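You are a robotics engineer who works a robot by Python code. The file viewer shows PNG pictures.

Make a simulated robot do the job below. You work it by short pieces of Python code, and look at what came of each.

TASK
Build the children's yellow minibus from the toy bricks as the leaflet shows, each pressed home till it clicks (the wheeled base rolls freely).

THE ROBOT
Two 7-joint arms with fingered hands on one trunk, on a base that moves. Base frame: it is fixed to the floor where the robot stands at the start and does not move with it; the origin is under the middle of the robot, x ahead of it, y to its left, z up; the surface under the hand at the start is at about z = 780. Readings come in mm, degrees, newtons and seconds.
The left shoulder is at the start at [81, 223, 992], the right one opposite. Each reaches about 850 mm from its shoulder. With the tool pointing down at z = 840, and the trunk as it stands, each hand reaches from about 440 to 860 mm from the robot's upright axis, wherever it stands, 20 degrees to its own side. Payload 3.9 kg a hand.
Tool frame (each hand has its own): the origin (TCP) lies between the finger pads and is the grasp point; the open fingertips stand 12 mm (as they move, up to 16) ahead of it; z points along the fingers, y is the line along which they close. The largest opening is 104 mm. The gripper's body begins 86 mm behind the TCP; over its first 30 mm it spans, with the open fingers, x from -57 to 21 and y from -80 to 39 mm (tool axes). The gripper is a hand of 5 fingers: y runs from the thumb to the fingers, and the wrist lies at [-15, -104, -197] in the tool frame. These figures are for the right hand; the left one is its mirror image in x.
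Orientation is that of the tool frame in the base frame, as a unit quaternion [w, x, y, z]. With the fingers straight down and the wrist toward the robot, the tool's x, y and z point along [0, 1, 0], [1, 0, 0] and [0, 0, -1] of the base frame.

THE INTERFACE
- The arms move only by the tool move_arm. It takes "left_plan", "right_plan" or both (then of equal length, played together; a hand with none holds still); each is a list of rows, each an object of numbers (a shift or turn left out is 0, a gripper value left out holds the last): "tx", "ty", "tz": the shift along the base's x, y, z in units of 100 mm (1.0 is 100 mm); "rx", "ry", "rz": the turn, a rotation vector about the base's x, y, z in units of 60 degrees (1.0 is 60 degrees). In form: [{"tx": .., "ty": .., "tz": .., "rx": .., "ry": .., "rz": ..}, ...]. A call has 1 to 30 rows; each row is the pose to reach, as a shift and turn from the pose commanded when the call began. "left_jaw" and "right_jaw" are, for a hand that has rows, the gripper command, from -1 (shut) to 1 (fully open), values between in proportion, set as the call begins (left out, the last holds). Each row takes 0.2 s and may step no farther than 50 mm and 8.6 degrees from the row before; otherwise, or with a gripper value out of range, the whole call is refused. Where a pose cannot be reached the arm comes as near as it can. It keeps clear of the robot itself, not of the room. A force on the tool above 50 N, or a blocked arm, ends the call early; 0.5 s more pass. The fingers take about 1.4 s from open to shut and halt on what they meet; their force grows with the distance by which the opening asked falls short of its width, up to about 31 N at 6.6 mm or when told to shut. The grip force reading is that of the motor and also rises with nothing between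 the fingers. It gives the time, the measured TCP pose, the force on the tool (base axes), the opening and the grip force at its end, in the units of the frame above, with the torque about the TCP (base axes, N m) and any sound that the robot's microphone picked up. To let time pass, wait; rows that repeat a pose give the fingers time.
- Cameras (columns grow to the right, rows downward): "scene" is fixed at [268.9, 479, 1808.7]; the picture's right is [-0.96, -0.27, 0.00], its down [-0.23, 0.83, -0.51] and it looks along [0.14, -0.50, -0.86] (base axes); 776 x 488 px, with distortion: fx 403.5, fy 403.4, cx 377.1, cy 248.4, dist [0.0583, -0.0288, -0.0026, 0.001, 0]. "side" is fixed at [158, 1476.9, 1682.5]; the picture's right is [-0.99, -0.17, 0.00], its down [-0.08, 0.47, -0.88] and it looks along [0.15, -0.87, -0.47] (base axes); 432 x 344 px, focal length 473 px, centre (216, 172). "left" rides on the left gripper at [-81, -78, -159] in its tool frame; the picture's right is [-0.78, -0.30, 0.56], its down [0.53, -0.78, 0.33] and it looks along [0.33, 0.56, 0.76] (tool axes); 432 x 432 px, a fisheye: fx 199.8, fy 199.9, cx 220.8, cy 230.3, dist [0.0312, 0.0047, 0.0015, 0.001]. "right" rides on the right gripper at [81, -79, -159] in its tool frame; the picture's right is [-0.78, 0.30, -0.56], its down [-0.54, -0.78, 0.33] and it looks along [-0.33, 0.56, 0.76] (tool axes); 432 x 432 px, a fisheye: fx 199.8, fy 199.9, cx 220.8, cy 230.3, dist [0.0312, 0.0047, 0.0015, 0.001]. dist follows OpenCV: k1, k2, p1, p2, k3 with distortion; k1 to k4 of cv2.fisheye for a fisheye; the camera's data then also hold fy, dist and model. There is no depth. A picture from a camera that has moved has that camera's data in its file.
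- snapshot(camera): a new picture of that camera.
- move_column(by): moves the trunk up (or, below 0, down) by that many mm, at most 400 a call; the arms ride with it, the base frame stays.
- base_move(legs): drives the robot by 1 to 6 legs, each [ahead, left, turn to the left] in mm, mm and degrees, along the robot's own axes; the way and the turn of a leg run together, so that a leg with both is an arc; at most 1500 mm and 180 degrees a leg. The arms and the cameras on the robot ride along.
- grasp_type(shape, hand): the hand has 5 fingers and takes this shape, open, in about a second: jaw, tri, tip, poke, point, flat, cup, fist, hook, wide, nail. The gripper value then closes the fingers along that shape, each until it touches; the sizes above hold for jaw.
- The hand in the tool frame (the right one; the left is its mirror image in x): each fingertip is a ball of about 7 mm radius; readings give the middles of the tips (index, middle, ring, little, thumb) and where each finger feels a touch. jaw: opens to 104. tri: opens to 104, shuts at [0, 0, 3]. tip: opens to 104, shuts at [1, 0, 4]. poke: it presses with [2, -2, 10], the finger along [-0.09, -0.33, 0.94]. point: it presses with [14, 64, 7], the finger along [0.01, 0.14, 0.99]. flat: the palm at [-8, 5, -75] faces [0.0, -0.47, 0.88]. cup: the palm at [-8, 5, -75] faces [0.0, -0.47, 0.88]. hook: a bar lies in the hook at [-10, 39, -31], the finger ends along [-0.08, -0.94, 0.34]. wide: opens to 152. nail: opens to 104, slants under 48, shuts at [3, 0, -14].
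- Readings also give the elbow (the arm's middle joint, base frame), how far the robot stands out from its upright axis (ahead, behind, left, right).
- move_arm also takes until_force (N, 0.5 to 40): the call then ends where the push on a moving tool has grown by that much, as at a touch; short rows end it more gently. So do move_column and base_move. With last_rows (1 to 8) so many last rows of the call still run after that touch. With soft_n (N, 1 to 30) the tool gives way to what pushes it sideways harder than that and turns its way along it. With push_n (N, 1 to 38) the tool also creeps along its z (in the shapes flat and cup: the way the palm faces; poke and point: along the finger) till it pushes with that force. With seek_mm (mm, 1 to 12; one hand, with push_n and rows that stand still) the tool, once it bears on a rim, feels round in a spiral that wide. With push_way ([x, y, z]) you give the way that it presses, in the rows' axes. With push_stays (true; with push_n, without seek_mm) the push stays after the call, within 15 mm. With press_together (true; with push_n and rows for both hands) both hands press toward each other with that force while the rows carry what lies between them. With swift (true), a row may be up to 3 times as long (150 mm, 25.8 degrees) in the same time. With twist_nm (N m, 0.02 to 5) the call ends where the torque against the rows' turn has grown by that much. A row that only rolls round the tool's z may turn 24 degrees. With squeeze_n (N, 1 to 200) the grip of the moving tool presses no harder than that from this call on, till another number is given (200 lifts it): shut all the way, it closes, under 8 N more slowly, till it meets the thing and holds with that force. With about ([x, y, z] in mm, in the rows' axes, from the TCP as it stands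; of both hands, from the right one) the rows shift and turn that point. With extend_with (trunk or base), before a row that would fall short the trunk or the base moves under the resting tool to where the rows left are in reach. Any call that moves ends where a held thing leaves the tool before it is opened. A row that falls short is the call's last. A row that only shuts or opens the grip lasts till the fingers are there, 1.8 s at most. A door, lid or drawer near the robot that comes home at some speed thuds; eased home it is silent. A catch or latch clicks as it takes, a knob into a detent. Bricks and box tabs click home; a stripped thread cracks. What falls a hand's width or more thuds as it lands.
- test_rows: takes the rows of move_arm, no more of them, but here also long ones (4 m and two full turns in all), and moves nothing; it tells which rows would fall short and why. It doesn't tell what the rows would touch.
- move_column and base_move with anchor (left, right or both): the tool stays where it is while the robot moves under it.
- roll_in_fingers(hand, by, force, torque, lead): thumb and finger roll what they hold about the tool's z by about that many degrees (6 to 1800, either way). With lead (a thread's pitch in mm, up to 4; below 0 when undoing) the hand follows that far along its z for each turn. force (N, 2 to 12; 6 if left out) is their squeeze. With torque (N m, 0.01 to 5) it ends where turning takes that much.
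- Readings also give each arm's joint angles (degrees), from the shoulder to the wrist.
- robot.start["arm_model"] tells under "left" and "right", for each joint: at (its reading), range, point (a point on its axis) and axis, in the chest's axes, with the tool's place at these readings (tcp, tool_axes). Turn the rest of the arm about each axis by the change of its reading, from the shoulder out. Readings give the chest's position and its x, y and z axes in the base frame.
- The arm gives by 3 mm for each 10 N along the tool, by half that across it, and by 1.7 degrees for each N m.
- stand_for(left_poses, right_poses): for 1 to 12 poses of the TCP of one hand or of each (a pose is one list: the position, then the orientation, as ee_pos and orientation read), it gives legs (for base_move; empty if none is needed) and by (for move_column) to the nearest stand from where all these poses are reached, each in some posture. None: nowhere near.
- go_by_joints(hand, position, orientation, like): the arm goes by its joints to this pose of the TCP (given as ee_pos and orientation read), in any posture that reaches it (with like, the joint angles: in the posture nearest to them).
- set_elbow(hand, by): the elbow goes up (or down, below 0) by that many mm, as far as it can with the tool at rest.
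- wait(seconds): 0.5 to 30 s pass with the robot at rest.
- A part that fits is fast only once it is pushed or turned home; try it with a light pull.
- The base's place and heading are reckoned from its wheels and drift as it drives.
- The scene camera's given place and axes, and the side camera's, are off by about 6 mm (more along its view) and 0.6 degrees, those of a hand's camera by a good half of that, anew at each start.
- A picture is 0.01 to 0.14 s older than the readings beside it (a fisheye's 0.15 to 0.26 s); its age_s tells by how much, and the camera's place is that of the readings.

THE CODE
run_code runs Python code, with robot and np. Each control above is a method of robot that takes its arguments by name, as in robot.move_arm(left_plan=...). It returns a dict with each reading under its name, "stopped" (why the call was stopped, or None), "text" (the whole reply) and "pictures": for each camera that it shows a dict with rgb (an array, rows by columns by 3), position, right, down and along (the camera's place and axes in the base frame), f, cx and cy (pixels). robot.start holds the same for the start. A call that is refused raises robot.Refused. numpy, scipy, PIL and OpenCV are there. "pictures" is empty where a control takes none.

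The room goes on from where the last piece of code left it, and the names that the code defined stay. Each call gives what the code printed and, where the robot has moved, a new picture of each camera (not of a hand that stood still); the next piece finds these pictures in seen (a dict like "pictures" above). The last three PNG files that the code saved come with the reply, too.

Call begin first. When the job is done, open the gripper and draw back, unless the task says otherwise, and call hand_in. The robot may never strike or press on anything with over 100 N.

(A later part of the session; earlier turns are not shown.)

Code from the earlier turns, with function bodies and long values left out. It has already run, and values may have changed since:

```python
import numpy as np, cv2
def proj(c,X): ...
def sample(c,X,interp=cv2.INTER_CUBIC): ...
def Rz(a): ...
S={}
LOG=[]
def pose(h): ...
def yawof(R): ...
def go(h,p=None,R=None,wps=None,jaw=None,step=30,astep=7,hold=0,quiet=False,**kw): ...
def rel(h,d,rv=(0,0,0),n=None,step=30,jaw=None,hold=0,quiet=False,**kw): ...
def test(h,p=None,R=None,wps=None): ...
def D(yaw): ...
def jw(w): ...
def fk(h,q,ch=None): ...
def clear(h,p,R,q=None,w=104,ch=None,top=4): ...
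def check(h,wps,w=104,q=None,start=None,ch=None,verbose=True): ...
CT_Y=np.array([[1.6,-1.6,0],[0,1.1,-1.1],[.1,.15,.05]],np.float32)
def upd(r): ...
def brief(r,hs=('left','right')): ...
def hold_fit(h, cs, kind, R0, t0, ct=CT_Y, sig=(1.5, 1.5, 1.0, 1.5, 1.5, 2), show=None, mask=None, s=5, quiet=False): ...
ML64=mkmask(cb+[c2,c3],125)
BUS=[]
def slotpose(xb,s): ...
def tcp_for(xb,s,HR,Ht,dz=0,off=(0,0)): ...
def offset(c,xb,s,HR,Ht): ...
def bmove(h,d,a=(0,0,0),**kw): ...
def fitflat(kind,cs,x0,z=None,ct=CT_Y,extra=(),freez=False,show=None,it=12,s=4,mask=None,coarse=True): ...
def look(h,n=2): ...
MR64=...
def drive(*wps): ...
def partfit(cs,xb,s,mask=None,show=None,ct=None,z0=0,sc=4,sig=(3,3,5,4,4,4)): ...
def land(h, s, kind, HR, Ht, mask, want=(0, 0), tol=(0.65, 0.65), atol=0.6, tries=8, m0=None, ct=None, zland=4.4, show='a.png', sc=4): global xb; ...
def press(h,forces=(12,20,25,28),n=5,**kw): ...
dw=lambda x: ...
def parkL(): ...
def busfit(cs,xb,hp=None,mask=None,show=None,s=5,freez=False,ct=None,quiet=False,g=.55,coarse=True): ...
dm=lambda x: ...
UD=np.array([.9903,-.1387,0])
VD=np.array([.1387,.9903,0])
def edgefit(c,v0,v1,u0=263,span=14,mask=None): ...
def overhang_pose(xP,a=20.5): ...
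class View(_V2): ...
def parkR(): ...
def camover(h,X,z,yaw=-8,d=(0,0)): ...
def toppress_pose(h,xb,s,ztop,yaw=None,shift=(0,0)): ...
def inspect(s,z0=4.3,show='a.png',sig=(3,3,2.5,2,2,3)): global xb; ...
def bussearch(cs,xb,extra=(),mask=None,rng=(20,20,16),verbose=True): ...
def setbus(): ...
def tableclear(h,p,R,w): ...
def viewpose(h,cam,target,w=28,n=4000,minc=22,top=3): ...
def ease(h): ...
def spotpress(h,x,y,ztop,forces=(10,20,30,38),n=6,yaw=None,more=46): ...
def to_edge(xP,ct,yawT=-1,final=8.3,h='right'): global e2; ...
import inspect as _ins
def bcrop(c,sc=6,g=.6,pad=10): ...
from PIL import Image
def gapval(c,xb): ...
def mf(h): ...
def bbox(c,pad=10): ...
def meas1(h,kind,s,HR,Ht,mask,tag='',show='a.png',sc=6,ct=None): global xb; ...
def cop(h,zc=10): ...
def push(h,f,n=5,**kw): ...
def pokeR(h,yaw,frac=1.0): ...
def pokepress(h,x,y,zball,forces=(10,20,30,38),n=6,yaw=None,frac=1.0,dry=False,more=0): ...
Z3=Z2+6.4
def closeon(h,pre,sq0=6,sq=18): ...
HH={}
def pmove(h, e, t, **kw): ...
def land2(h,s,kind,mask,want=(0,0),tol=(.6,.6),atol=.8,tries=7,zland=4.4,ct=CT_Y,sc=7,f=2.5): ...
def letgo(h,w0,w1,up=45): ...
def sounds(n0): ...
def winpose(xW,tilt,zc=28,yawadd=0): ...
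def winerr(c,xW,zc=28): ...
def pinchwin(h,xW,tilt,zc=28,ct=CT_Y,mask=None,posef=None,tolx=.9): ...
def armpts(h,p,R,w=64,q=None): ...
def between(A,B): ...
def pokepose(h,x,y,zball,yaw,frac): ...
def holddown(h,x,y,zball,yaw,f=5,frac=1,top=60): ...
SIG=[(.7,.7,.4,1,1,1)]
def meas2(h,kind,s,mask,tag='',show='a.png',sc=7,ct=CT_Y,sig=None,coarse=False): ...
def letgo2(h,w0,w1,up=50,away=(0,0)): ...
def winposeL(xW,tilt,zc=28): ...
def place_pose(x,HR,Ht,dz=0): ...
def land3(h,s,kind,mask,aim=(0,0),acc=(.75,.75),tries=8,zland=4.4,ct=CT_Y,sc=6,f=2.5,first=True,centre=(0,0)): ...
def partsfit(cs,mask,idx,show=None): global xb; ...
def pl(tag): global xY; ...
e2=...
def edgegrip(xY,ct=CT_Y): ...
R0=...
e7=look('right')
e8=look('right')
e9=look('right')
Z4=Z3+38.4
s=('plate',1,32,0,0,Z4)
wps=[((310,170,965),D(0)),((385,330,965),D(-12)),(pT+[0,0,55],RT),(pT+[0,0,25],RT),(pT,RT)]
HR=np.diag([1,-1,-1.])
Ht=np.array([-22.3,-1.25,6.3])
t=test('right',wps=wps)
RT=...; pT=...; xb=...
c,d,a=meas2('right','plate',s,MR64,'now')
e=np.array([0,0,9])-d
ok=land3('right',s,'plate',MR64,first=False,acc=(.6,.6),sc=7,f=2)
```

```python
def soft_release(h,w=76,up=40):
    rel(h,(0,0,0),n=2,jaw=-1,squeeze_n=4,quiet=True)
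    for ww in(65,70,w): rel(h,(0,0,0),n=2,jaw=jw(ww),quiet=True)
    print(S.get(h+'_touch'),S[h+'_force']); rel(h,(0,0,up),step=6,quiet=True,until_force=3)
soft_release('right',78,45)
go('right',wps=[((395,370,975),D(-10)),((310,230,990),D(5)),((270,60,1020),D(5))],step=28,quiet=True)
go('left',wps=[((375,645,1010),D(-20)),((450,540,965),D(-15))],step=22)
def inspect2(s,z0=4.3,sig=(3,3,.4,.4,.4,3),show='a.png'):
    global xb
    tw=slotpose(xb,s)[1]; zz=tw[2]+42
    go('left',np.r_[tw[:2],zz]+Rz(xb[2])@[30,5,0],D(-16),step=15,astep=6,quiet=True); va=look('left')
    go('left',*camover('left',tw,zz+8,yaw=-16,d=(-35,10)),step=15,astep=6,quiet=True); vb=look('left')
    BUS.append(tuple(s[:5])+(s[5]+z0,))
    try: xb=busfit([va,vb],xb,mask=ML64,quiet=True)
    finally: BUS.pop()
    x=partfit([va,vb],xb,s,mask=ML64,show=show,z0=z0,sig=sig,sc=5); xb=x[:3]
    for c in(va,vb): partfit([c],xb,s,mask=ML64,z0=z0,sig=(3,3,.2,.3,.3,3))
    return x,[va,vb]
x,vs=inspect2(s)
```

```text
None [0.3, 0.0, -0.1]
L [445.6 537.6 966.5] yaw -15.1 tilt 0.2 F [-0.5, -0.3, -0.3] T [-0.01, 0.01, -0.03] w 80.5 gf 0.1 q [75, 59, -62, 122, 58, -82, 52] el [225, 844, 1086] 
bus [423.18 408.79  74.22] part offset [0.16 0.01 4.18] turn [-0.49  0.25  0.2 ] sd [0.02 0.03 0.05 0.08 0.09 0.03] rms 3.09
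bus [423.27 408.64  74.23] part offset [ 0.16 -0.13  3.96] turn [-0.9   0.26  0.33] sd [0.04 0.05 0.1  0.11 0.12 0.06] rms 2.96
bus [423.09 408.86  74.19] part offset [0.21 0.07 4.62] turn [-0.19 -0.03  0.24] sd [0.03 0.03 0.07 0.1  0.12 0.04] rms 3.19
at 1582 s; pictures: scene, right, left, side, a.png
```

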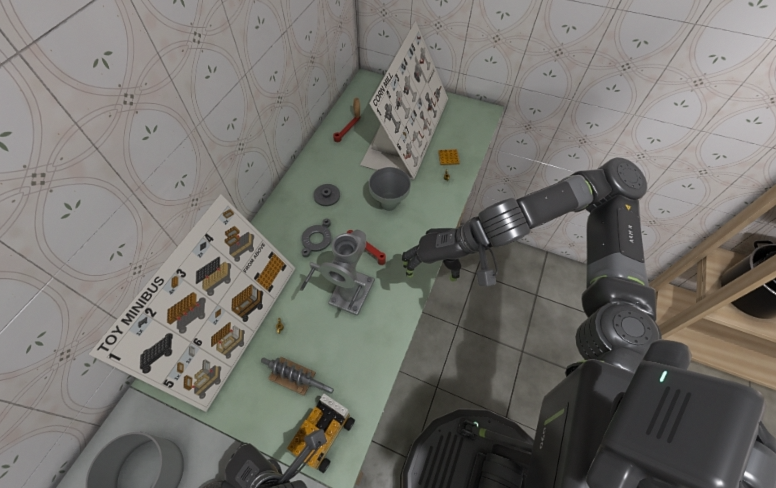

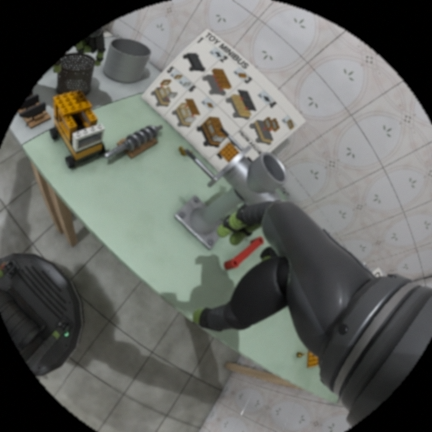

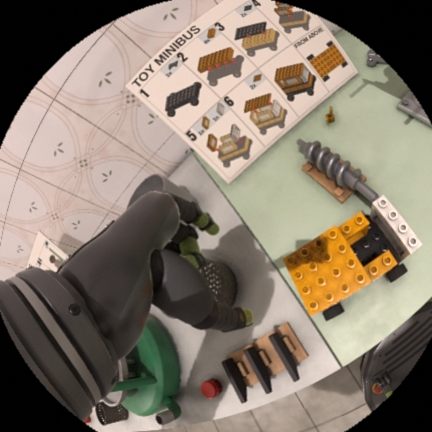

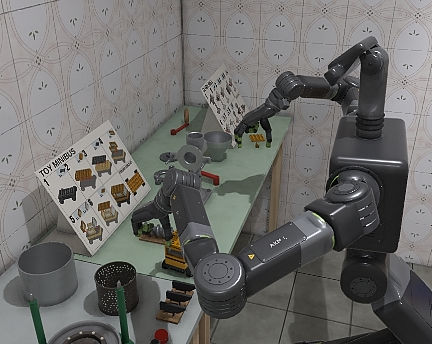

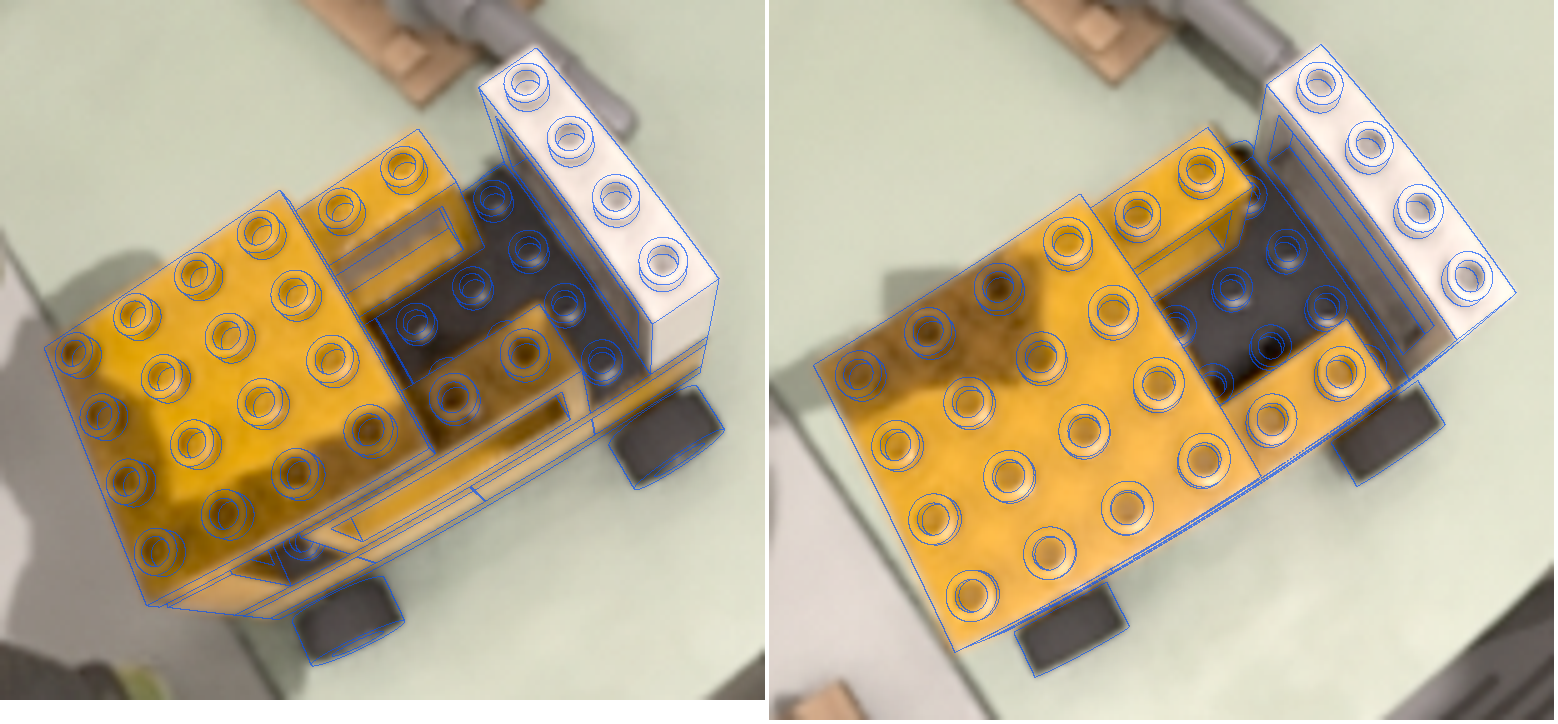

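```python
go('left',np.r_[slotpose(xb,s)[1][:2],950],D(-16),step=15,quiet=True)
r=upd(robot.grasp_type(shape='poke',hand='left'))
n0=len(LOG)
zb=779.7+Z4+4.3+6.4+4.4+6.2
pokepress('left',40,0,zb,dry=True)
ok=pokepress('left',40,0,zb+1,forces=(8,15,22,28,33)); print(ok); sounds(n0)
c=look('left'); Image.fromarray(bcrop(c,6,g=.8)).save('a.png')
```

```text
to [431.41 450.3  937.57] err 0 q [65, 51, -69, 133, 25, -75, 73] el [234, 820, 1037] [('bus', ('thumb', 33)), ('other', ('mid', 110)), ('press', ('upper', 158))]
to [431.41 450.3  897.57] err 0 q [60, 51, -71, 131, 18, -71, 74] el [224, 821, 1019] [('bus', ('thumb', -4)), ('other', ('mid', 86)), ('auger', ('idx', 140))]
every row is in reach
left fingertips at the last pose, as now bent (base frame): [[439.0, 445.0, 894.0], [419.0, 466.0, 932.0], [417.0, 484.0, 940.0], [418.0, 496.0, 943.0], [418.0, 444.0, 934.0]]
touch at [-0.57 -0.57 -0.67] [[-1.6, -1.5, 7.2], None, None, None, None]
push 8 [432.3 449.6 896.8] F [0.1, -0.1, 7.2] cop [41.47  3.83] w 0.0 [[-1.2, -3.1, 7.1], None, None, None, None] []
push 15 [431.1 449.3 895.8] F [-0.4, 0.5, 13.6] cop [36.82  1.11] w 0.0 [[-2.8, 0.5, 7.2], None, None, None, None] []
push 22 [432.7 449.5 893.3] F [2.7, -0.9, 22.3] cop [36.16  3.45] w 0.0 [[-2.7, -1.0, 6.1], None, None, None, None] []
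push 28 [435.8 449.2 891.1] F [7.2, -2.6, 28.8] cop [39.36  2.41] w 0.0 [[-3.2, -5.2, 4.0], None, None, None, None] ['heard: click']
end at [ 0.14 -4.53 -7.47] [-3.2, -3.3, 2.0]
True
sounds: [(1597.8, 'heard: click')]
at 1598 s; pictures: scene, left, side, a.png
```

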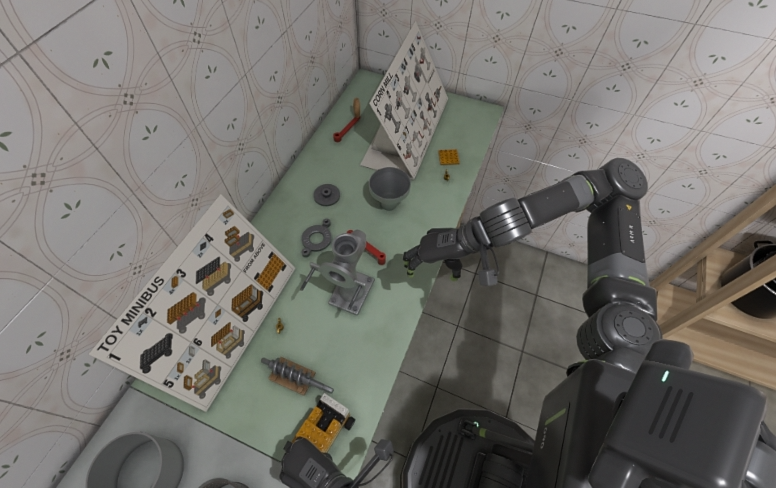

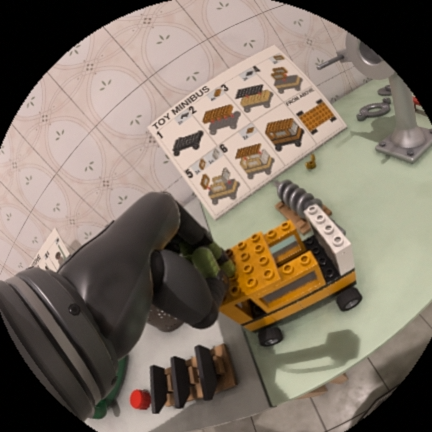

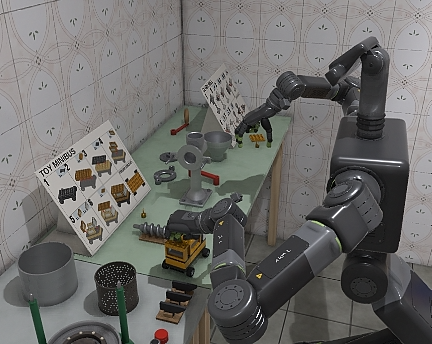

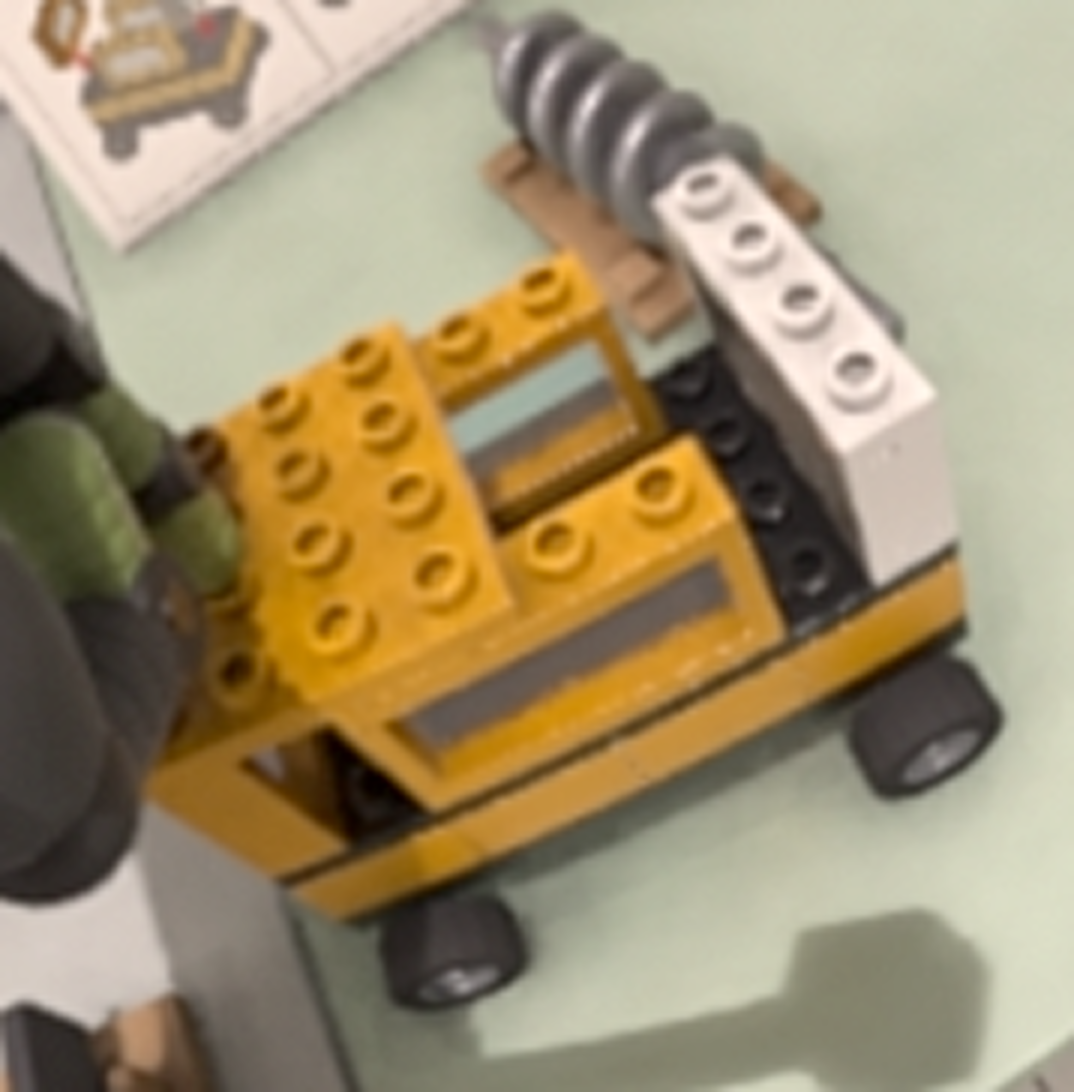

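```python
def ease2(h):
    for i in range(8):
        F=mf(h); print('F',F,end='; ')
        if F[2]<2.0: break
        rel(h,(F[0]*.1,F[1]*.1,min(F[2]*.2+1,5)),n=5,quiet=True)
    print(); rel(h,(0,0,5),n=5,quiet=True); rel(h,(0,0,20),n=4,quiet=True)
n0=len(LOG); ease2('left'); sounds(n0)
c=look('left'); MLP=cv2.dilate(ML64,np.ones((21,21),np.uint8))
go('left',np.r_[slotpose(xb,s)[1][:2],925]+Rz(xb[2])@[35,5,0],D(-16),step=12,astep=5,quiet=True); va=look('left')
x=partfit([c,va],xb,s,mask=MLP,z0=0,show='a.png',sc=5); xb=x[:3]
```

```text
F [ 7.55 -2.02 28.03]; F [ 5.82 -1.89 18.55]; F [ 5.62 -1.25 14.23]; F [ 3.82 -1.12  9.  ]; F [ 1.91 -0.44  3.97]; F [ 1.5  -0.66  2.97]; F [ 1.46 -0.47  2.55]; F [ 0.38 -0.26  0.84]; 
sounds: []
bus [422.64 408.12  74.81] part offset [ 0.13  0.02 -0.04] turn [-1.38 -0.46  0.19] sd [0.03 0.04 0.06 0.07 0.08 0.05] rms 2.92
at 1618 s; pictures: scene, left, side, a.png
```

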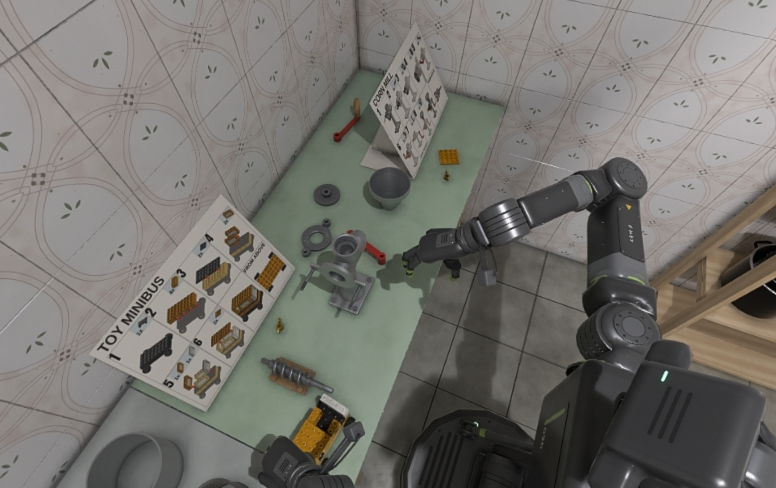

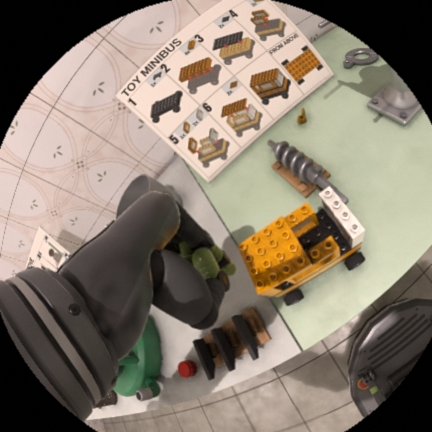

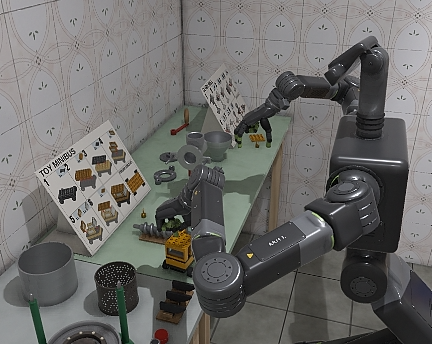

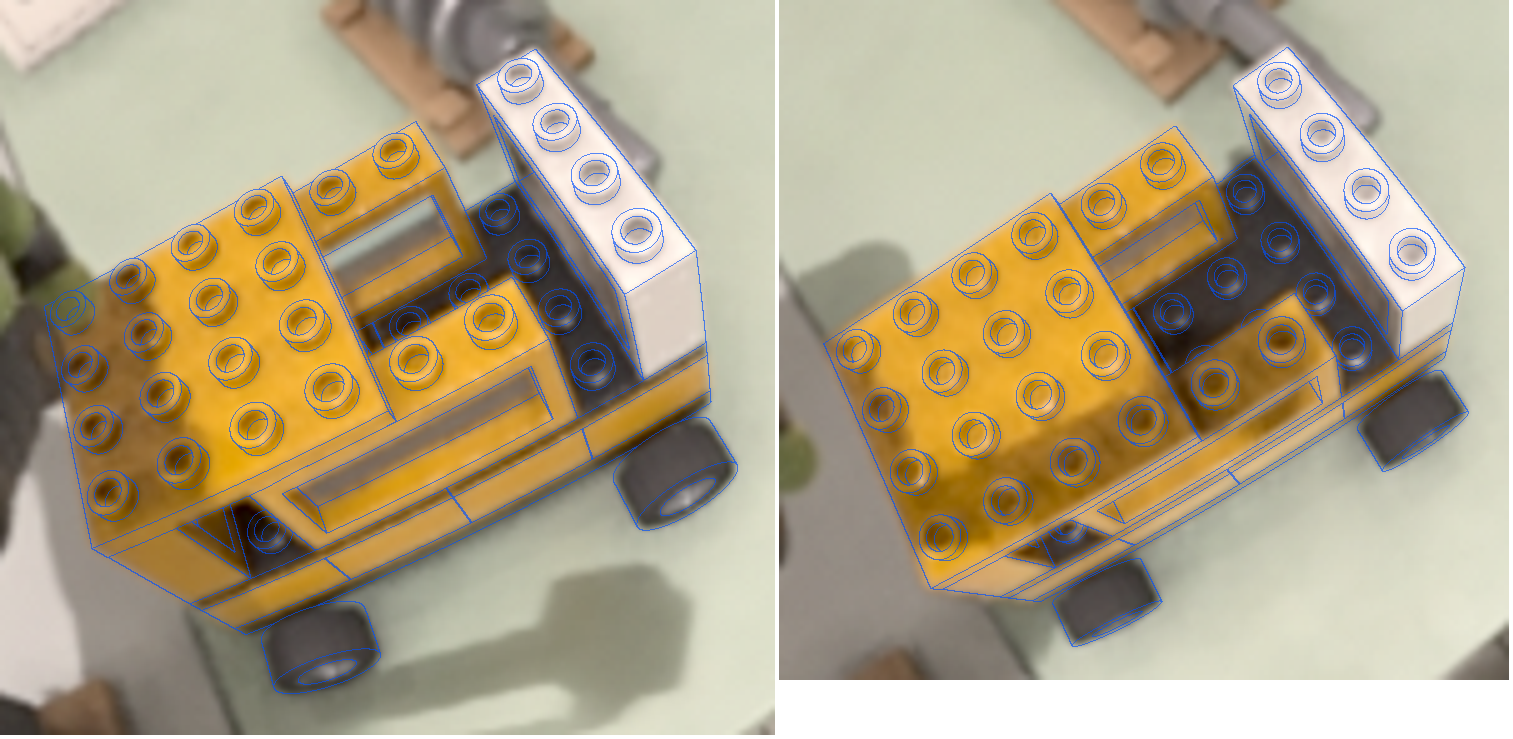

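```python
BUS.append(s); setbus()
go('left',wps=[((420,490,1000),D(-20)),((315,525,1080),D(-25))],step=25)
r=drive((-75,-90,-8))
print(clear('left',*pose('left'),w=0,top=2))
xY=np.array([304,-531,15.])
wps=[((260,-500,950),D(0)),((270,-555,875),D(10))]
check('right',wps,w=90); t=test('right',wps=wps); print(t[:80])
if 'every row' in t:
    go('right',*wps[0],step=20,jaw=jw(90),quiet=True); y1=look('right')
    go('right',*wps[1],step=15,quiet=True); y2=look('right')
    xY=fitflat('plate',[y1,y2],xY,mask=MR64,show='a.png',s=6)
    v0=xY[:2]@VD[:2]; print(v0)
    for c in(y1,y2): edgefit(c,v0-60,v0+120,u0=265,mask=MR64)
    R=D(xY[2]); print(clear('right',np.r_[xY[:2],794]-9*R[:,1],R,w=90,top=3))
```

```text
L [ 313.3  525.5 1080.8] yaw -24.7 tilt 0.3 F [1.0, -0.6, -0.3] T [-0.03, 0.01, 0.03] w 0.0 gf 0.1 q [93, 61, -50, 139, 86, -97, 58] el [217, 856, 1145] 
L [ 292.7   52.9 1080.2] yaw -24.1 tilt 0.2 F [0.1, -0.3, -0.5] T [-0.03, 0.03, 0.01] w 0.0 gf 0.0 q [92, 61, -50, 139, 86, -97, 58] el [198, 381, 1140] 
R [ 252.9 -413.7 1020.9] yaw 5.4 tilt 0.5 F [0.2, 0.1, -0.7] T [-0.01, 0.02, 0.0] w 77.6 gf 0.0 q [94, 84, -69, 138, 81, -76, 43] el [-56, -645, 1141] 
[-66.7, -93.9, -7.3]
[('mill', 'mid', 139), ('bar', 'idx', 297)]
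to [ 260. -500.  950.] err 0 q [85, 95, -79, 130, 73, -59, 33] el [-121, -640, 1141] [('rwall', ('upper', 111)), ('nut2', ('idx', 131)), ('millleaf', ('mid', 134))]
to [ 270. -555.  875.] err 0 q [79, 95, -88, 116, 82, -41, 6] el [-121, -640, 1139] [('millleaf', ('mid', 83)), ('nut2', ('idx', 96)), ('rwall', ('upper', 111))]
every row is in reach
right fingertips at the last pose, as now bent (base frame
plate [ 311.23 -530.32   18.31] sd [0.11 0.1  0.18] rms 0.92
-482.0131633664327
edge u at v=-452: 269.66 slope 0.35 deg, n 35/46, camera u 239
edge u at v=-452: 271.85 slope 0.21 deg, n 43/46, camera u 247
[('millleaf', 'mid', 16), ('nut2', 'idx', 67), ('hopper', 'idx', 166)]
at 1628 s; pictures: scene, right, left, side, a.png
```

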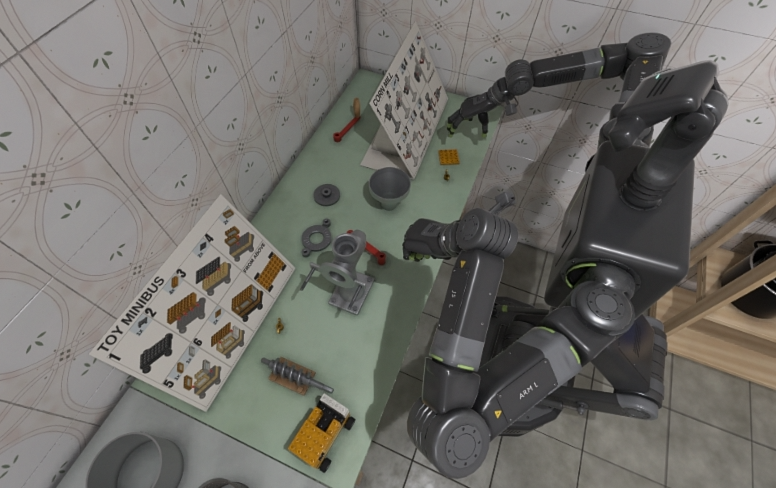

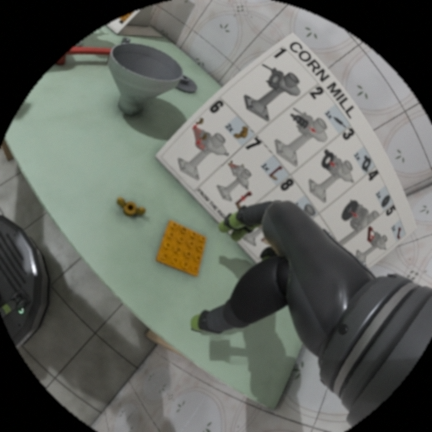

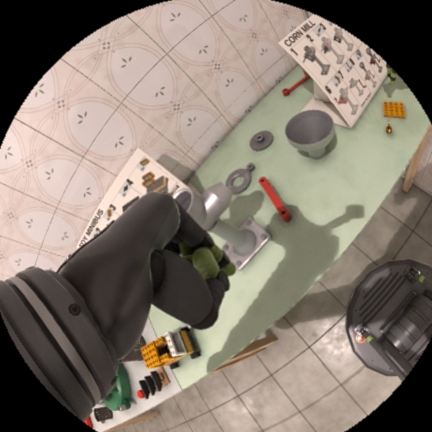

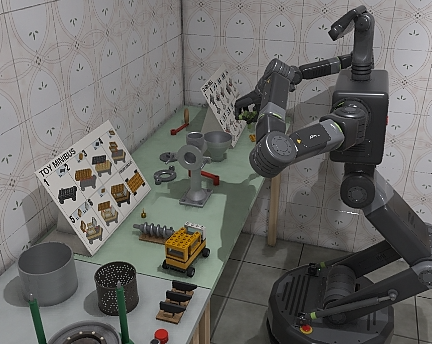

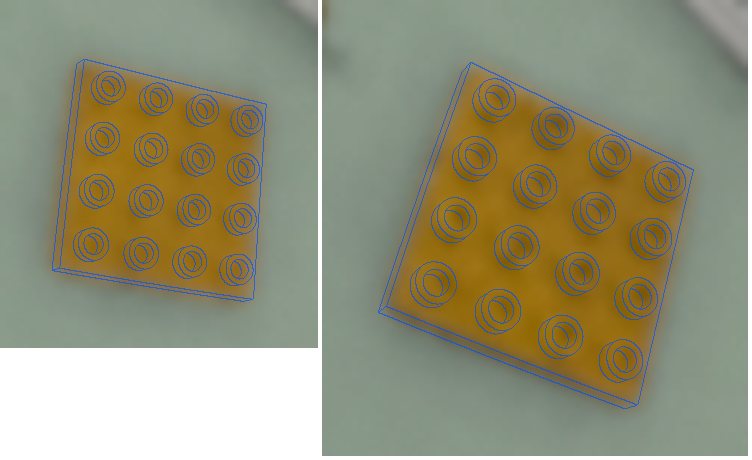

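```python
c=look('right'); print(c['tcp'],yawof(c['R']))
for v0,v1 in((-560,-480),(-500,-420),(-560,-420)):
    try: edgefit(c,v0,v1,u0=270,mask=MR64)
    except Exception as e: print(e)
xY=fitflat('plate',[c],xY,ct=CT_Y,mask=MR64,show='a.png',s=5)
from PIL import Image
Image.fromarray(c['rgb']).resize((1080,1080),Image.LANCZOS).save('b.png')
print(UD,VD)
```

```text
[ 271.26 -555.55  874.34] 9.4654222247992
edge u at v=-520: 271.39 slope -1.88 deg, n 17/20, camera u 247
edge u at v=-460: 272.46 slope -0.22 deg, n 14/20, camera u 247
edge u at v=-490: 271.63 slope 0.94 deg, n 27/35, camera u 247
plate [ 311.33 -530.41   18.31] sd [0.09 0.09 0.16] rms 1.18
[ 0.99 -0.14  0.  ] [0.14 0.99 0.  ]
at 1629 s; pictures: scene, side, a.png, b.png
```

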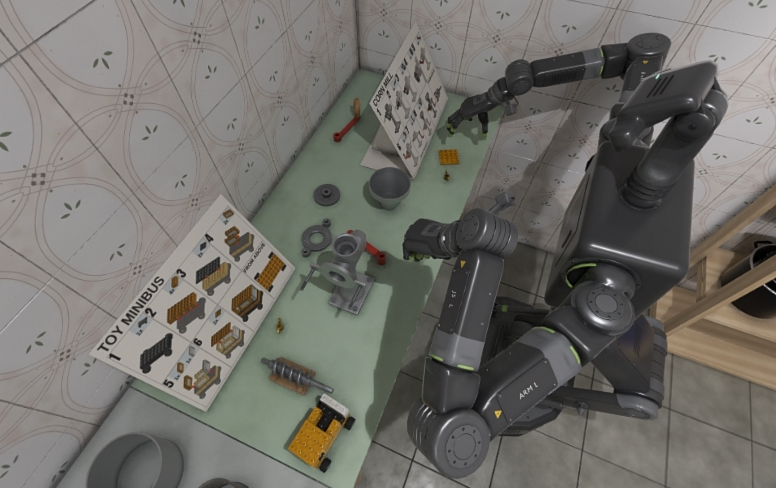

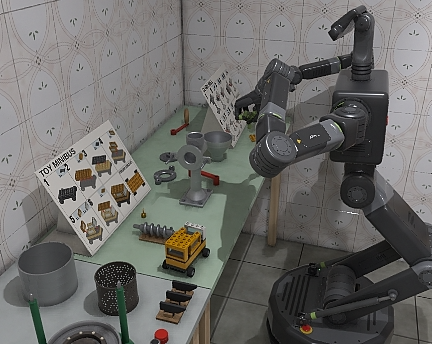

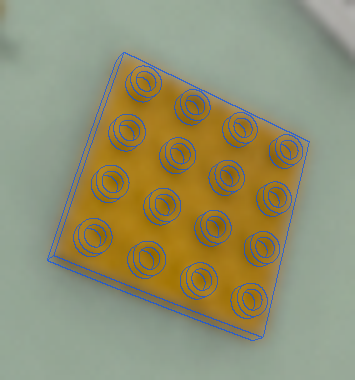

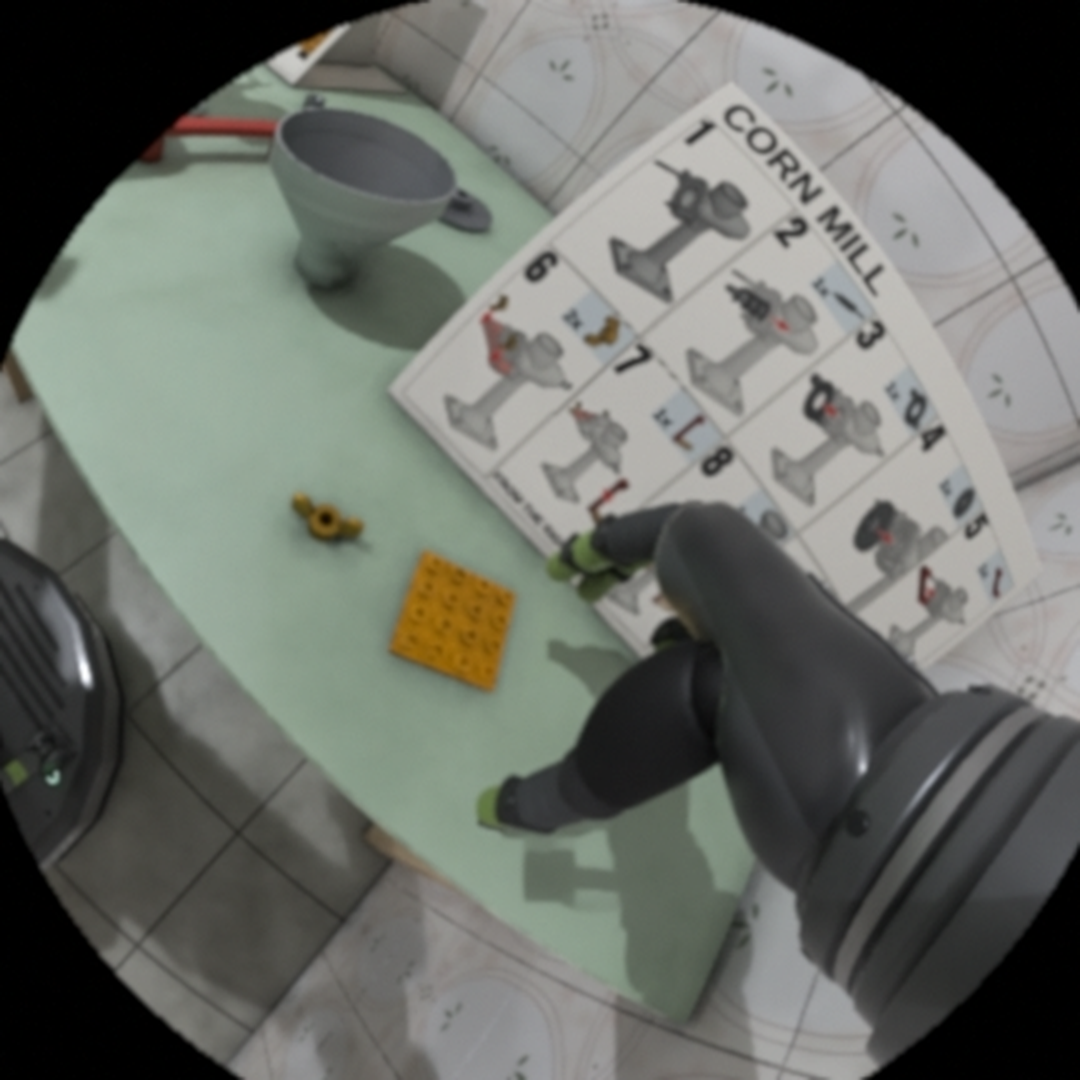

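```python
UE=271.3
R=D(xY[2]); p=np.r_[xY[:2],0]-9*R[:,1]
print(p)
r=go('right',p+[-12,-4,850],R,step=10,astep=5,until_force=2,quiet=True); print(r['stopped'])
r=go('right',p+[0,0,820],R,step=6,until_force=2); 
c=look('right'); Image.fromarray(c['rgb']).resize((1080,1080),Image.LANCZOS).save('b.png')
```

```text
[ 302.78 -533.24    0.  ]
None
R [ 303.6 -532.3  819.3] yaw 18.6 tilt 0.1 F [0.5, -0.8, -1.1] T [0.02, -0.05, -0.02] w 89.3 gf 0.1 q [70, 85, -87, 109, 83, -34, -2] el [-68, -647, 1119]
at 1633 s; pictures: scene, right, side, b.png
```

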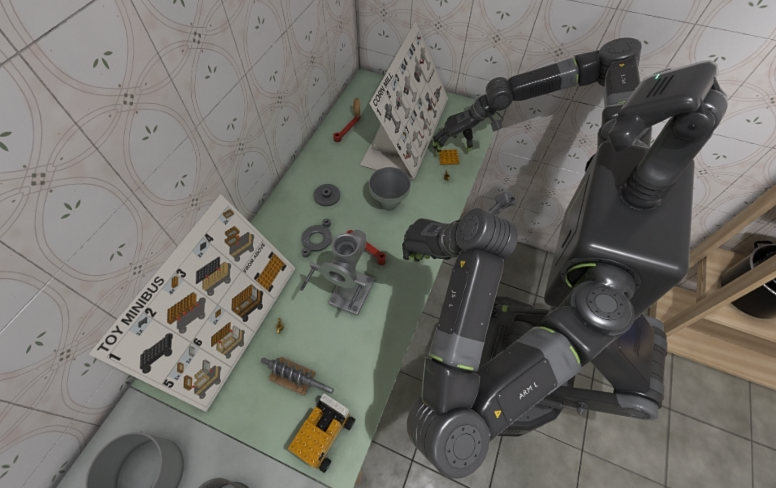

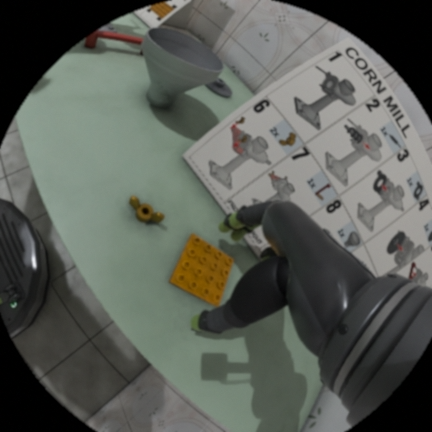

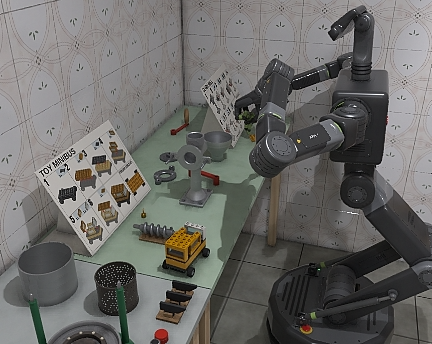

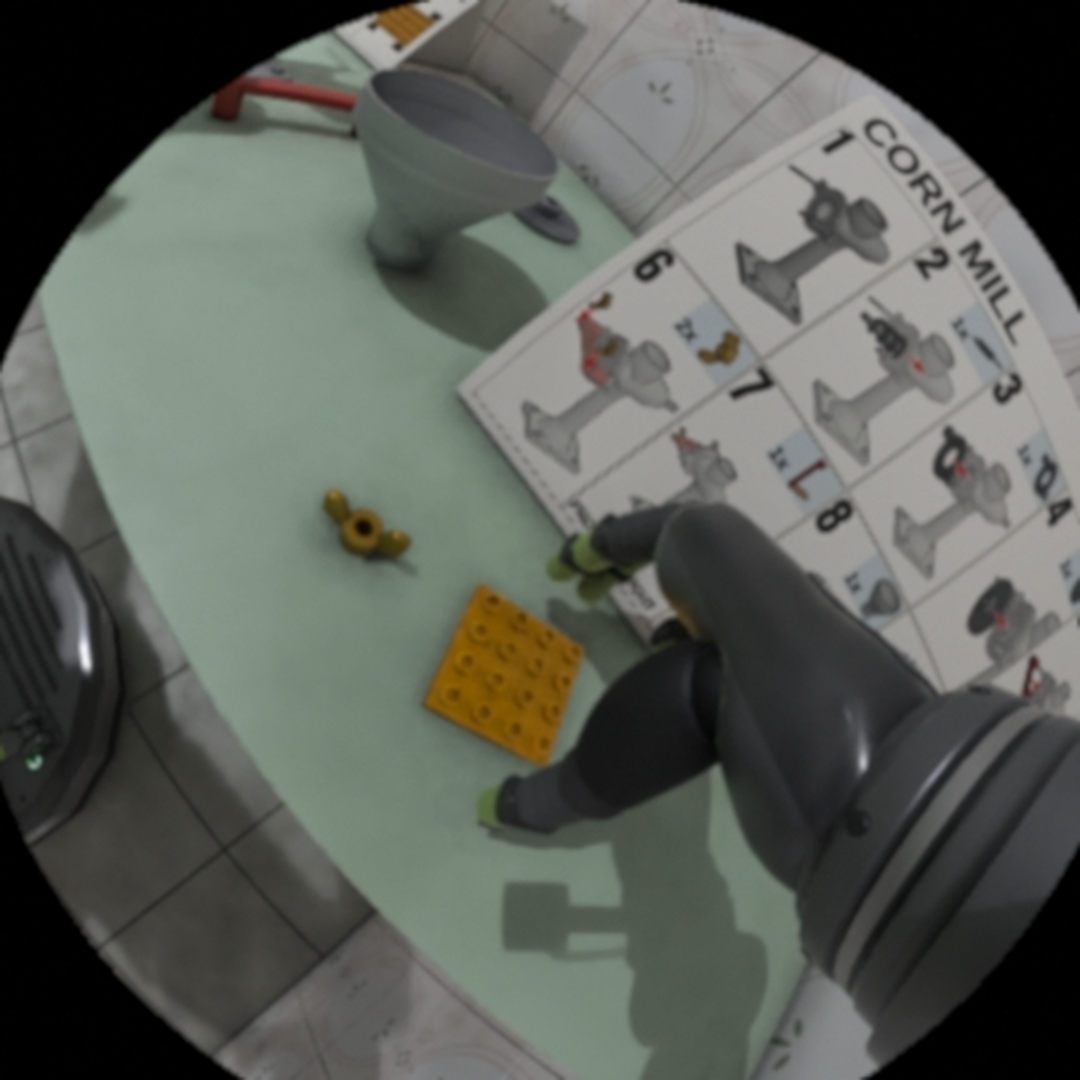

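```python
from scipy.optimize import least_squares
def bp(c,uv,z=779.7,g=(350,-520)):
    return least_squares(lambda x:proj(c,np.array([[x[0],x[1],z]]))[0]-uv,g).x
a=bp(c,np.array([458,392])/2.5-.3); b=bp(c,np.array([645,642])/2.5-.3); print(a,b)
d=(b-a)/np.linalg.norm(b-a); n=np.array([d[1],-d[0]])
print(S['right_fingertips'])
ft=S['right_fingertips']
for t in (ft.values() if isinstance(ft,dict) else ft):
    t=np.array(t,float); print(t, (t[:2]-a)@n)
```

```text
[ 406.57 -401.64] [ 392.75 -581.04]
[[9.5, 52.5, 3.7], [-7.0, 52.1, 4.0], [-25.1, -6.8, -55.6], [-35.6, -7.8, -62.0], [-0.1, -52.9, 3.0]]
[ 9.5 52.5  3.7] 430.78655894442363
[-7.  52.1  4. ] 447.2070727847523
[-25.1  -6.8 -55.6] 460.7288783442729
[-35.6  -7.8 -62. ] 471.1210302942044
[ -0.1 -52.9   3. ] 432.26134418129715
at 1633 s; pictures: none, as the robot has not moved
```

```python
xY,ok=to_edge(xY,CT_Y,final=8.3); print(xY,ok); brief(S,['right'])
```

```text
plate [ 311.35 -530.86   18.43] sd [0.08 0.07 0.14] rms 1.04
plate [ 221.82 -545.11    2.65] sd [0.1  0.1  0.19] rms 0.93
inside by 24.0 in tool [-2.7  12.89 13.52]
plate [ 210.28 -544.24    2.13] sd [0.1  0.1  0.17] rms 1.07
inside by 12.4 in tool [-2.72 12.1  13.08]
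plate [ 207.78 -546.03    1.91] sd [0.09 0.09 0.16] rms 1.14
inside by 10.2 in tool [-3.53 13.18 13.9 ]
plate [ 206.16 -545.56    1.82] sd [0.08 0.08 0.14] rms 1.15
inside by 8.5
[ 206.16 -545.56    1.82] True
R [ 198.2 -541.9  833.5] yaw -1.1 tilt 0.3 F [0.47, -0.22, -0.18] T [0.01, 0.02, 0.0] w 89.4 gf 0.1 q [68, 105, -92, 130, 53, -32, 38] el [-170, -630, 1166] 
   left_still pressing with 6
at 1652 s; pictures: scene, right, side, a.png
```

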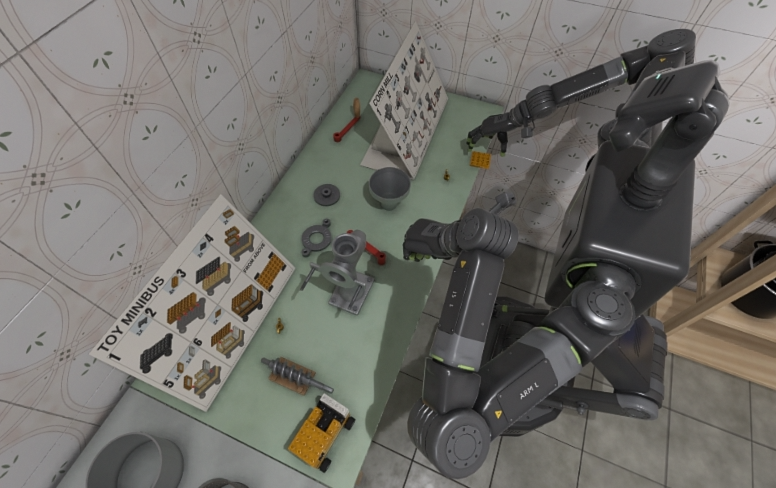

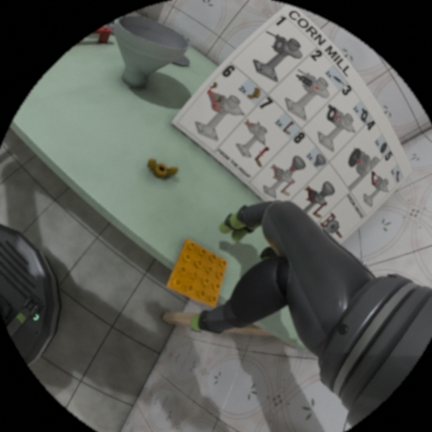

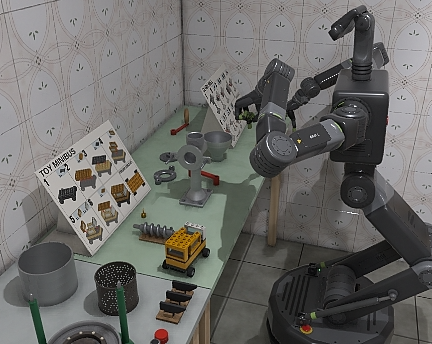

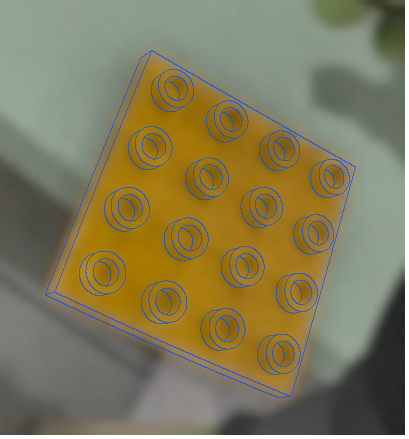

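```python
p,R=overhang_pose(xY,21.5); print(p)
q=S['right_joint angles']
for pp,RR in[(np.r_[198,-542,860.],D(-1)),(p+[0,0,860],D(20)),(p+[0,0,860],D(45)),(p+[0,0,855],D(70)),(p+[0,0,845],R),(p+[0,0,787],R)]:
    P,rr,q,e=armpts('right',pp,RR,w=76,q=q); J=fk('right',q)[2]
    print(np.round(q),e,'min y',(P[:,1]-rr).min().round(),'min v',(P@VD-rr).min().round(),'elbow',J[3].round(),'wrist',J[5].round())
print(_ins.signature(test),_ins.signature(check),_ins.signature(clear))
```

```text
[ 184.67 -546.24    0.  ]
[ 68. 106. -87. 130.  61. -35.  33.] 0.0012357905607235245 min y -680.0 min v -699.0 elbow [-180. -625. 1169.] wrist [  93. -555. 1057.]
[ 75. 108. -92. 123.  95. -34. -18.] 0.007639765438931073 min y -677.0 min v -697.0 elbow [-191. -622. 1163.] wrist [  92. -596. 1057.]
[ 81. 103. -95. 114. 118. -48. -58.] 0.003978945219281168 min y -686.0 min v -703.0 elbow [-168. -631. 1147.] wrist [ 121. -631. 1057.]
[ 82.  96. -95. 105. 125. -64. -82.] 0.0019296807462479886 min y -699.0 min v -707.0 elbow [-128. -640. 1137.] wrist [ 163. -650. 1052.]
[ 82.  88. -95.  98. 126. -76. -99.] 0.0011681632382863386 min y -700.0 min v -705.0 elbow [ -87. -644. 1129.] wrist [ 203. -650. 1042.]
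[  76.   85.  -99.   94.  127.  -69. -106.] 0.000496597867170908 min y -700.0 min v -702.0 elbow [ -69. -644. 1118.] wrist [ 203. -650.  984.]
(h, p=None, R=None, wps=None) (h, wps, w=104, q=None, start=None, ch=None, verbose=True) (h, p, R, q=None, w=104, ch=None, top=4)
at 1652 s; pictures: none, as the robot has not moved
```

```python
print([j['range'] for j in robot.start['arm_model']['right']['joints']] if 'joints' in robot.start['arm_model']['right'] else robot.start['arm_model']['right'].keys())
rel('right',(0,0,27),step=10,quiet=True)
r=go('right',p+[0,0,860],D(45),step=12,astep=6,until_force=4)
r=go('right',p+[0,0,845],R,step=12,astep=6,until_force=4,jaw=jw(76))
c=look('right'); xY=fitflat('plate',[c],xY,ct=CT_Y,mask=MR64,show='a.png',s=5); print('inside',xY[:2]@UD[:2]-UE)
for v0,v1 in((-470,-400),(-620,-560)):
    try: edgefit(c,v0,v1,u0=271,mask=MR64)
    except Exception as e: print(e)
```

```text
dict_keys(['at', 'range', 'point', 'axis', 'slides', 'tcp', 'tool_axes'])
R [ 183.9 -545.1  859.5] yaw 45.0 tilt 0.2 F [0.1, -0.1, -0.1] T [0.0, -0.01, -0.01] w 89.4 gf 0.1 q [71, 104, -86, 115, 120, -46, -59] el [-163, -629, 1159] 
R [ 187.8 -547.5  843.8] yaw 91.6 tilt 0.3 F [0.1, -0.2, 0.3] T [0.02, 0.01, 0.01] w 76.0 gf 0.1 q [71, 89, -83, 99, 125, -76, -99] el [-83, -646, 1124] 
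plate [ 208.82 -547.04    2.12] sd [0.12 0.1  0.19] rms 1.38
inside 11.371860757087632
edge u at v=-435: 273.96 slope -0.64 deg, n 7/18, camera u 191
edge u at v=-590: 268.28 slope -0.86 deg, n 14/15, camera u 191
at 1658 s; pictures: scene, right, side, a.png
```

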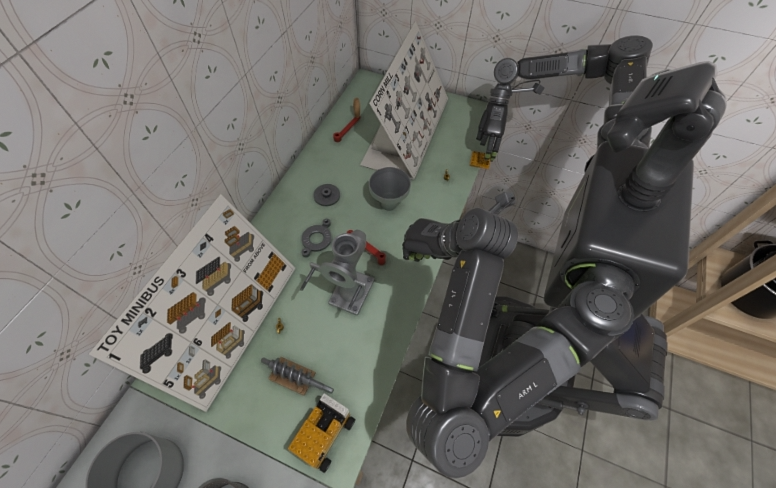

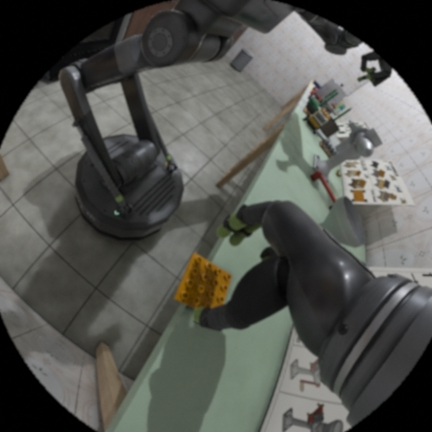

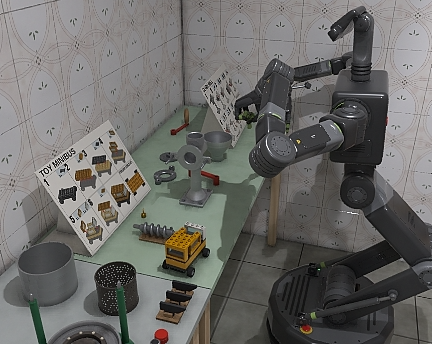

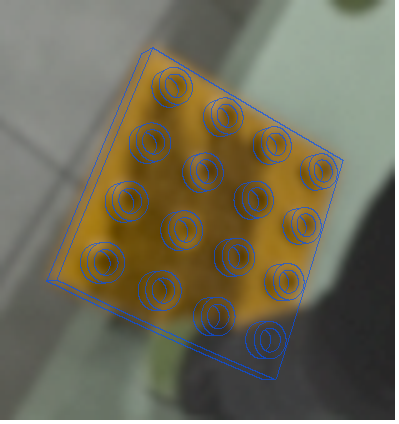

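```python
e3=c
def rectify(c,u0,u1,v0,v1,s=6,z=779.7):
    us=np.arange(u1,u0,-1/s); vs=np.arange(v1,v0,-1/s)
    X=us[:,None,None]*UD+vs[None,:,None]*VD+[0,0,z]
    cc=dict(c); cc['rgb']=c['rgb'].astype(np.float32); im=sample(cc,X).clip(0,255).astype(np.uint8).copy()
    for u in range(260,290,10):
        r=int((u1-u)*s); im[r,::6]=(255,0,0) if u==270 else (0,0,255)
    return im
ims=[rectify(cc,240,320,-620,-400,s=5) for cc in(e2,e3)]
Image.fromarray(np.vstack(ims)).save('b.png')
for cc in(e2,e3):
    x=fitflat('plate',[cc],xY,ct=CT_Y,mask=MR64); print('u,v',x[:2]@UD[:2],x[:2]@VD[:2])
    for v0,v1 in((-470,-420),(-470,-380),(-610,-555)):
        try: edgefit(cc,v0,v1,u0=271,span=8,mask=MR64)
        except Exception as e: print(e)
```

```text
plate [ 206.17 -545.56    1.81] sd [0.08 0.08 0.14] rms 1.14
u,v 279.8369759057379 -511.67368147253126
edge u at v=-445: 271.35 slope -0.91 deg, n 13/13, camera u 185
edge u at v=-425: 271.08 slope -0.79 deg, n 23/23, camera u 185
expected non-empty vector for x
plate [ 208.82 -547.05    2.09] sd [0.12 0.1  0.19] rms 1.38
u,v 282.67060120151905 -512.7754266995165
edge u at v=-445: 274.07 slope -0.64 deg, n 7/13, camera u 191
edge u at v=-425: 273.85 slope -0.64 deg, n 7/23, camera u 191
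edge u at v=-582: 268.08 slope -1.21 deg, n 14/14, camera u 191
at 1658 s; pictures: b.png
```

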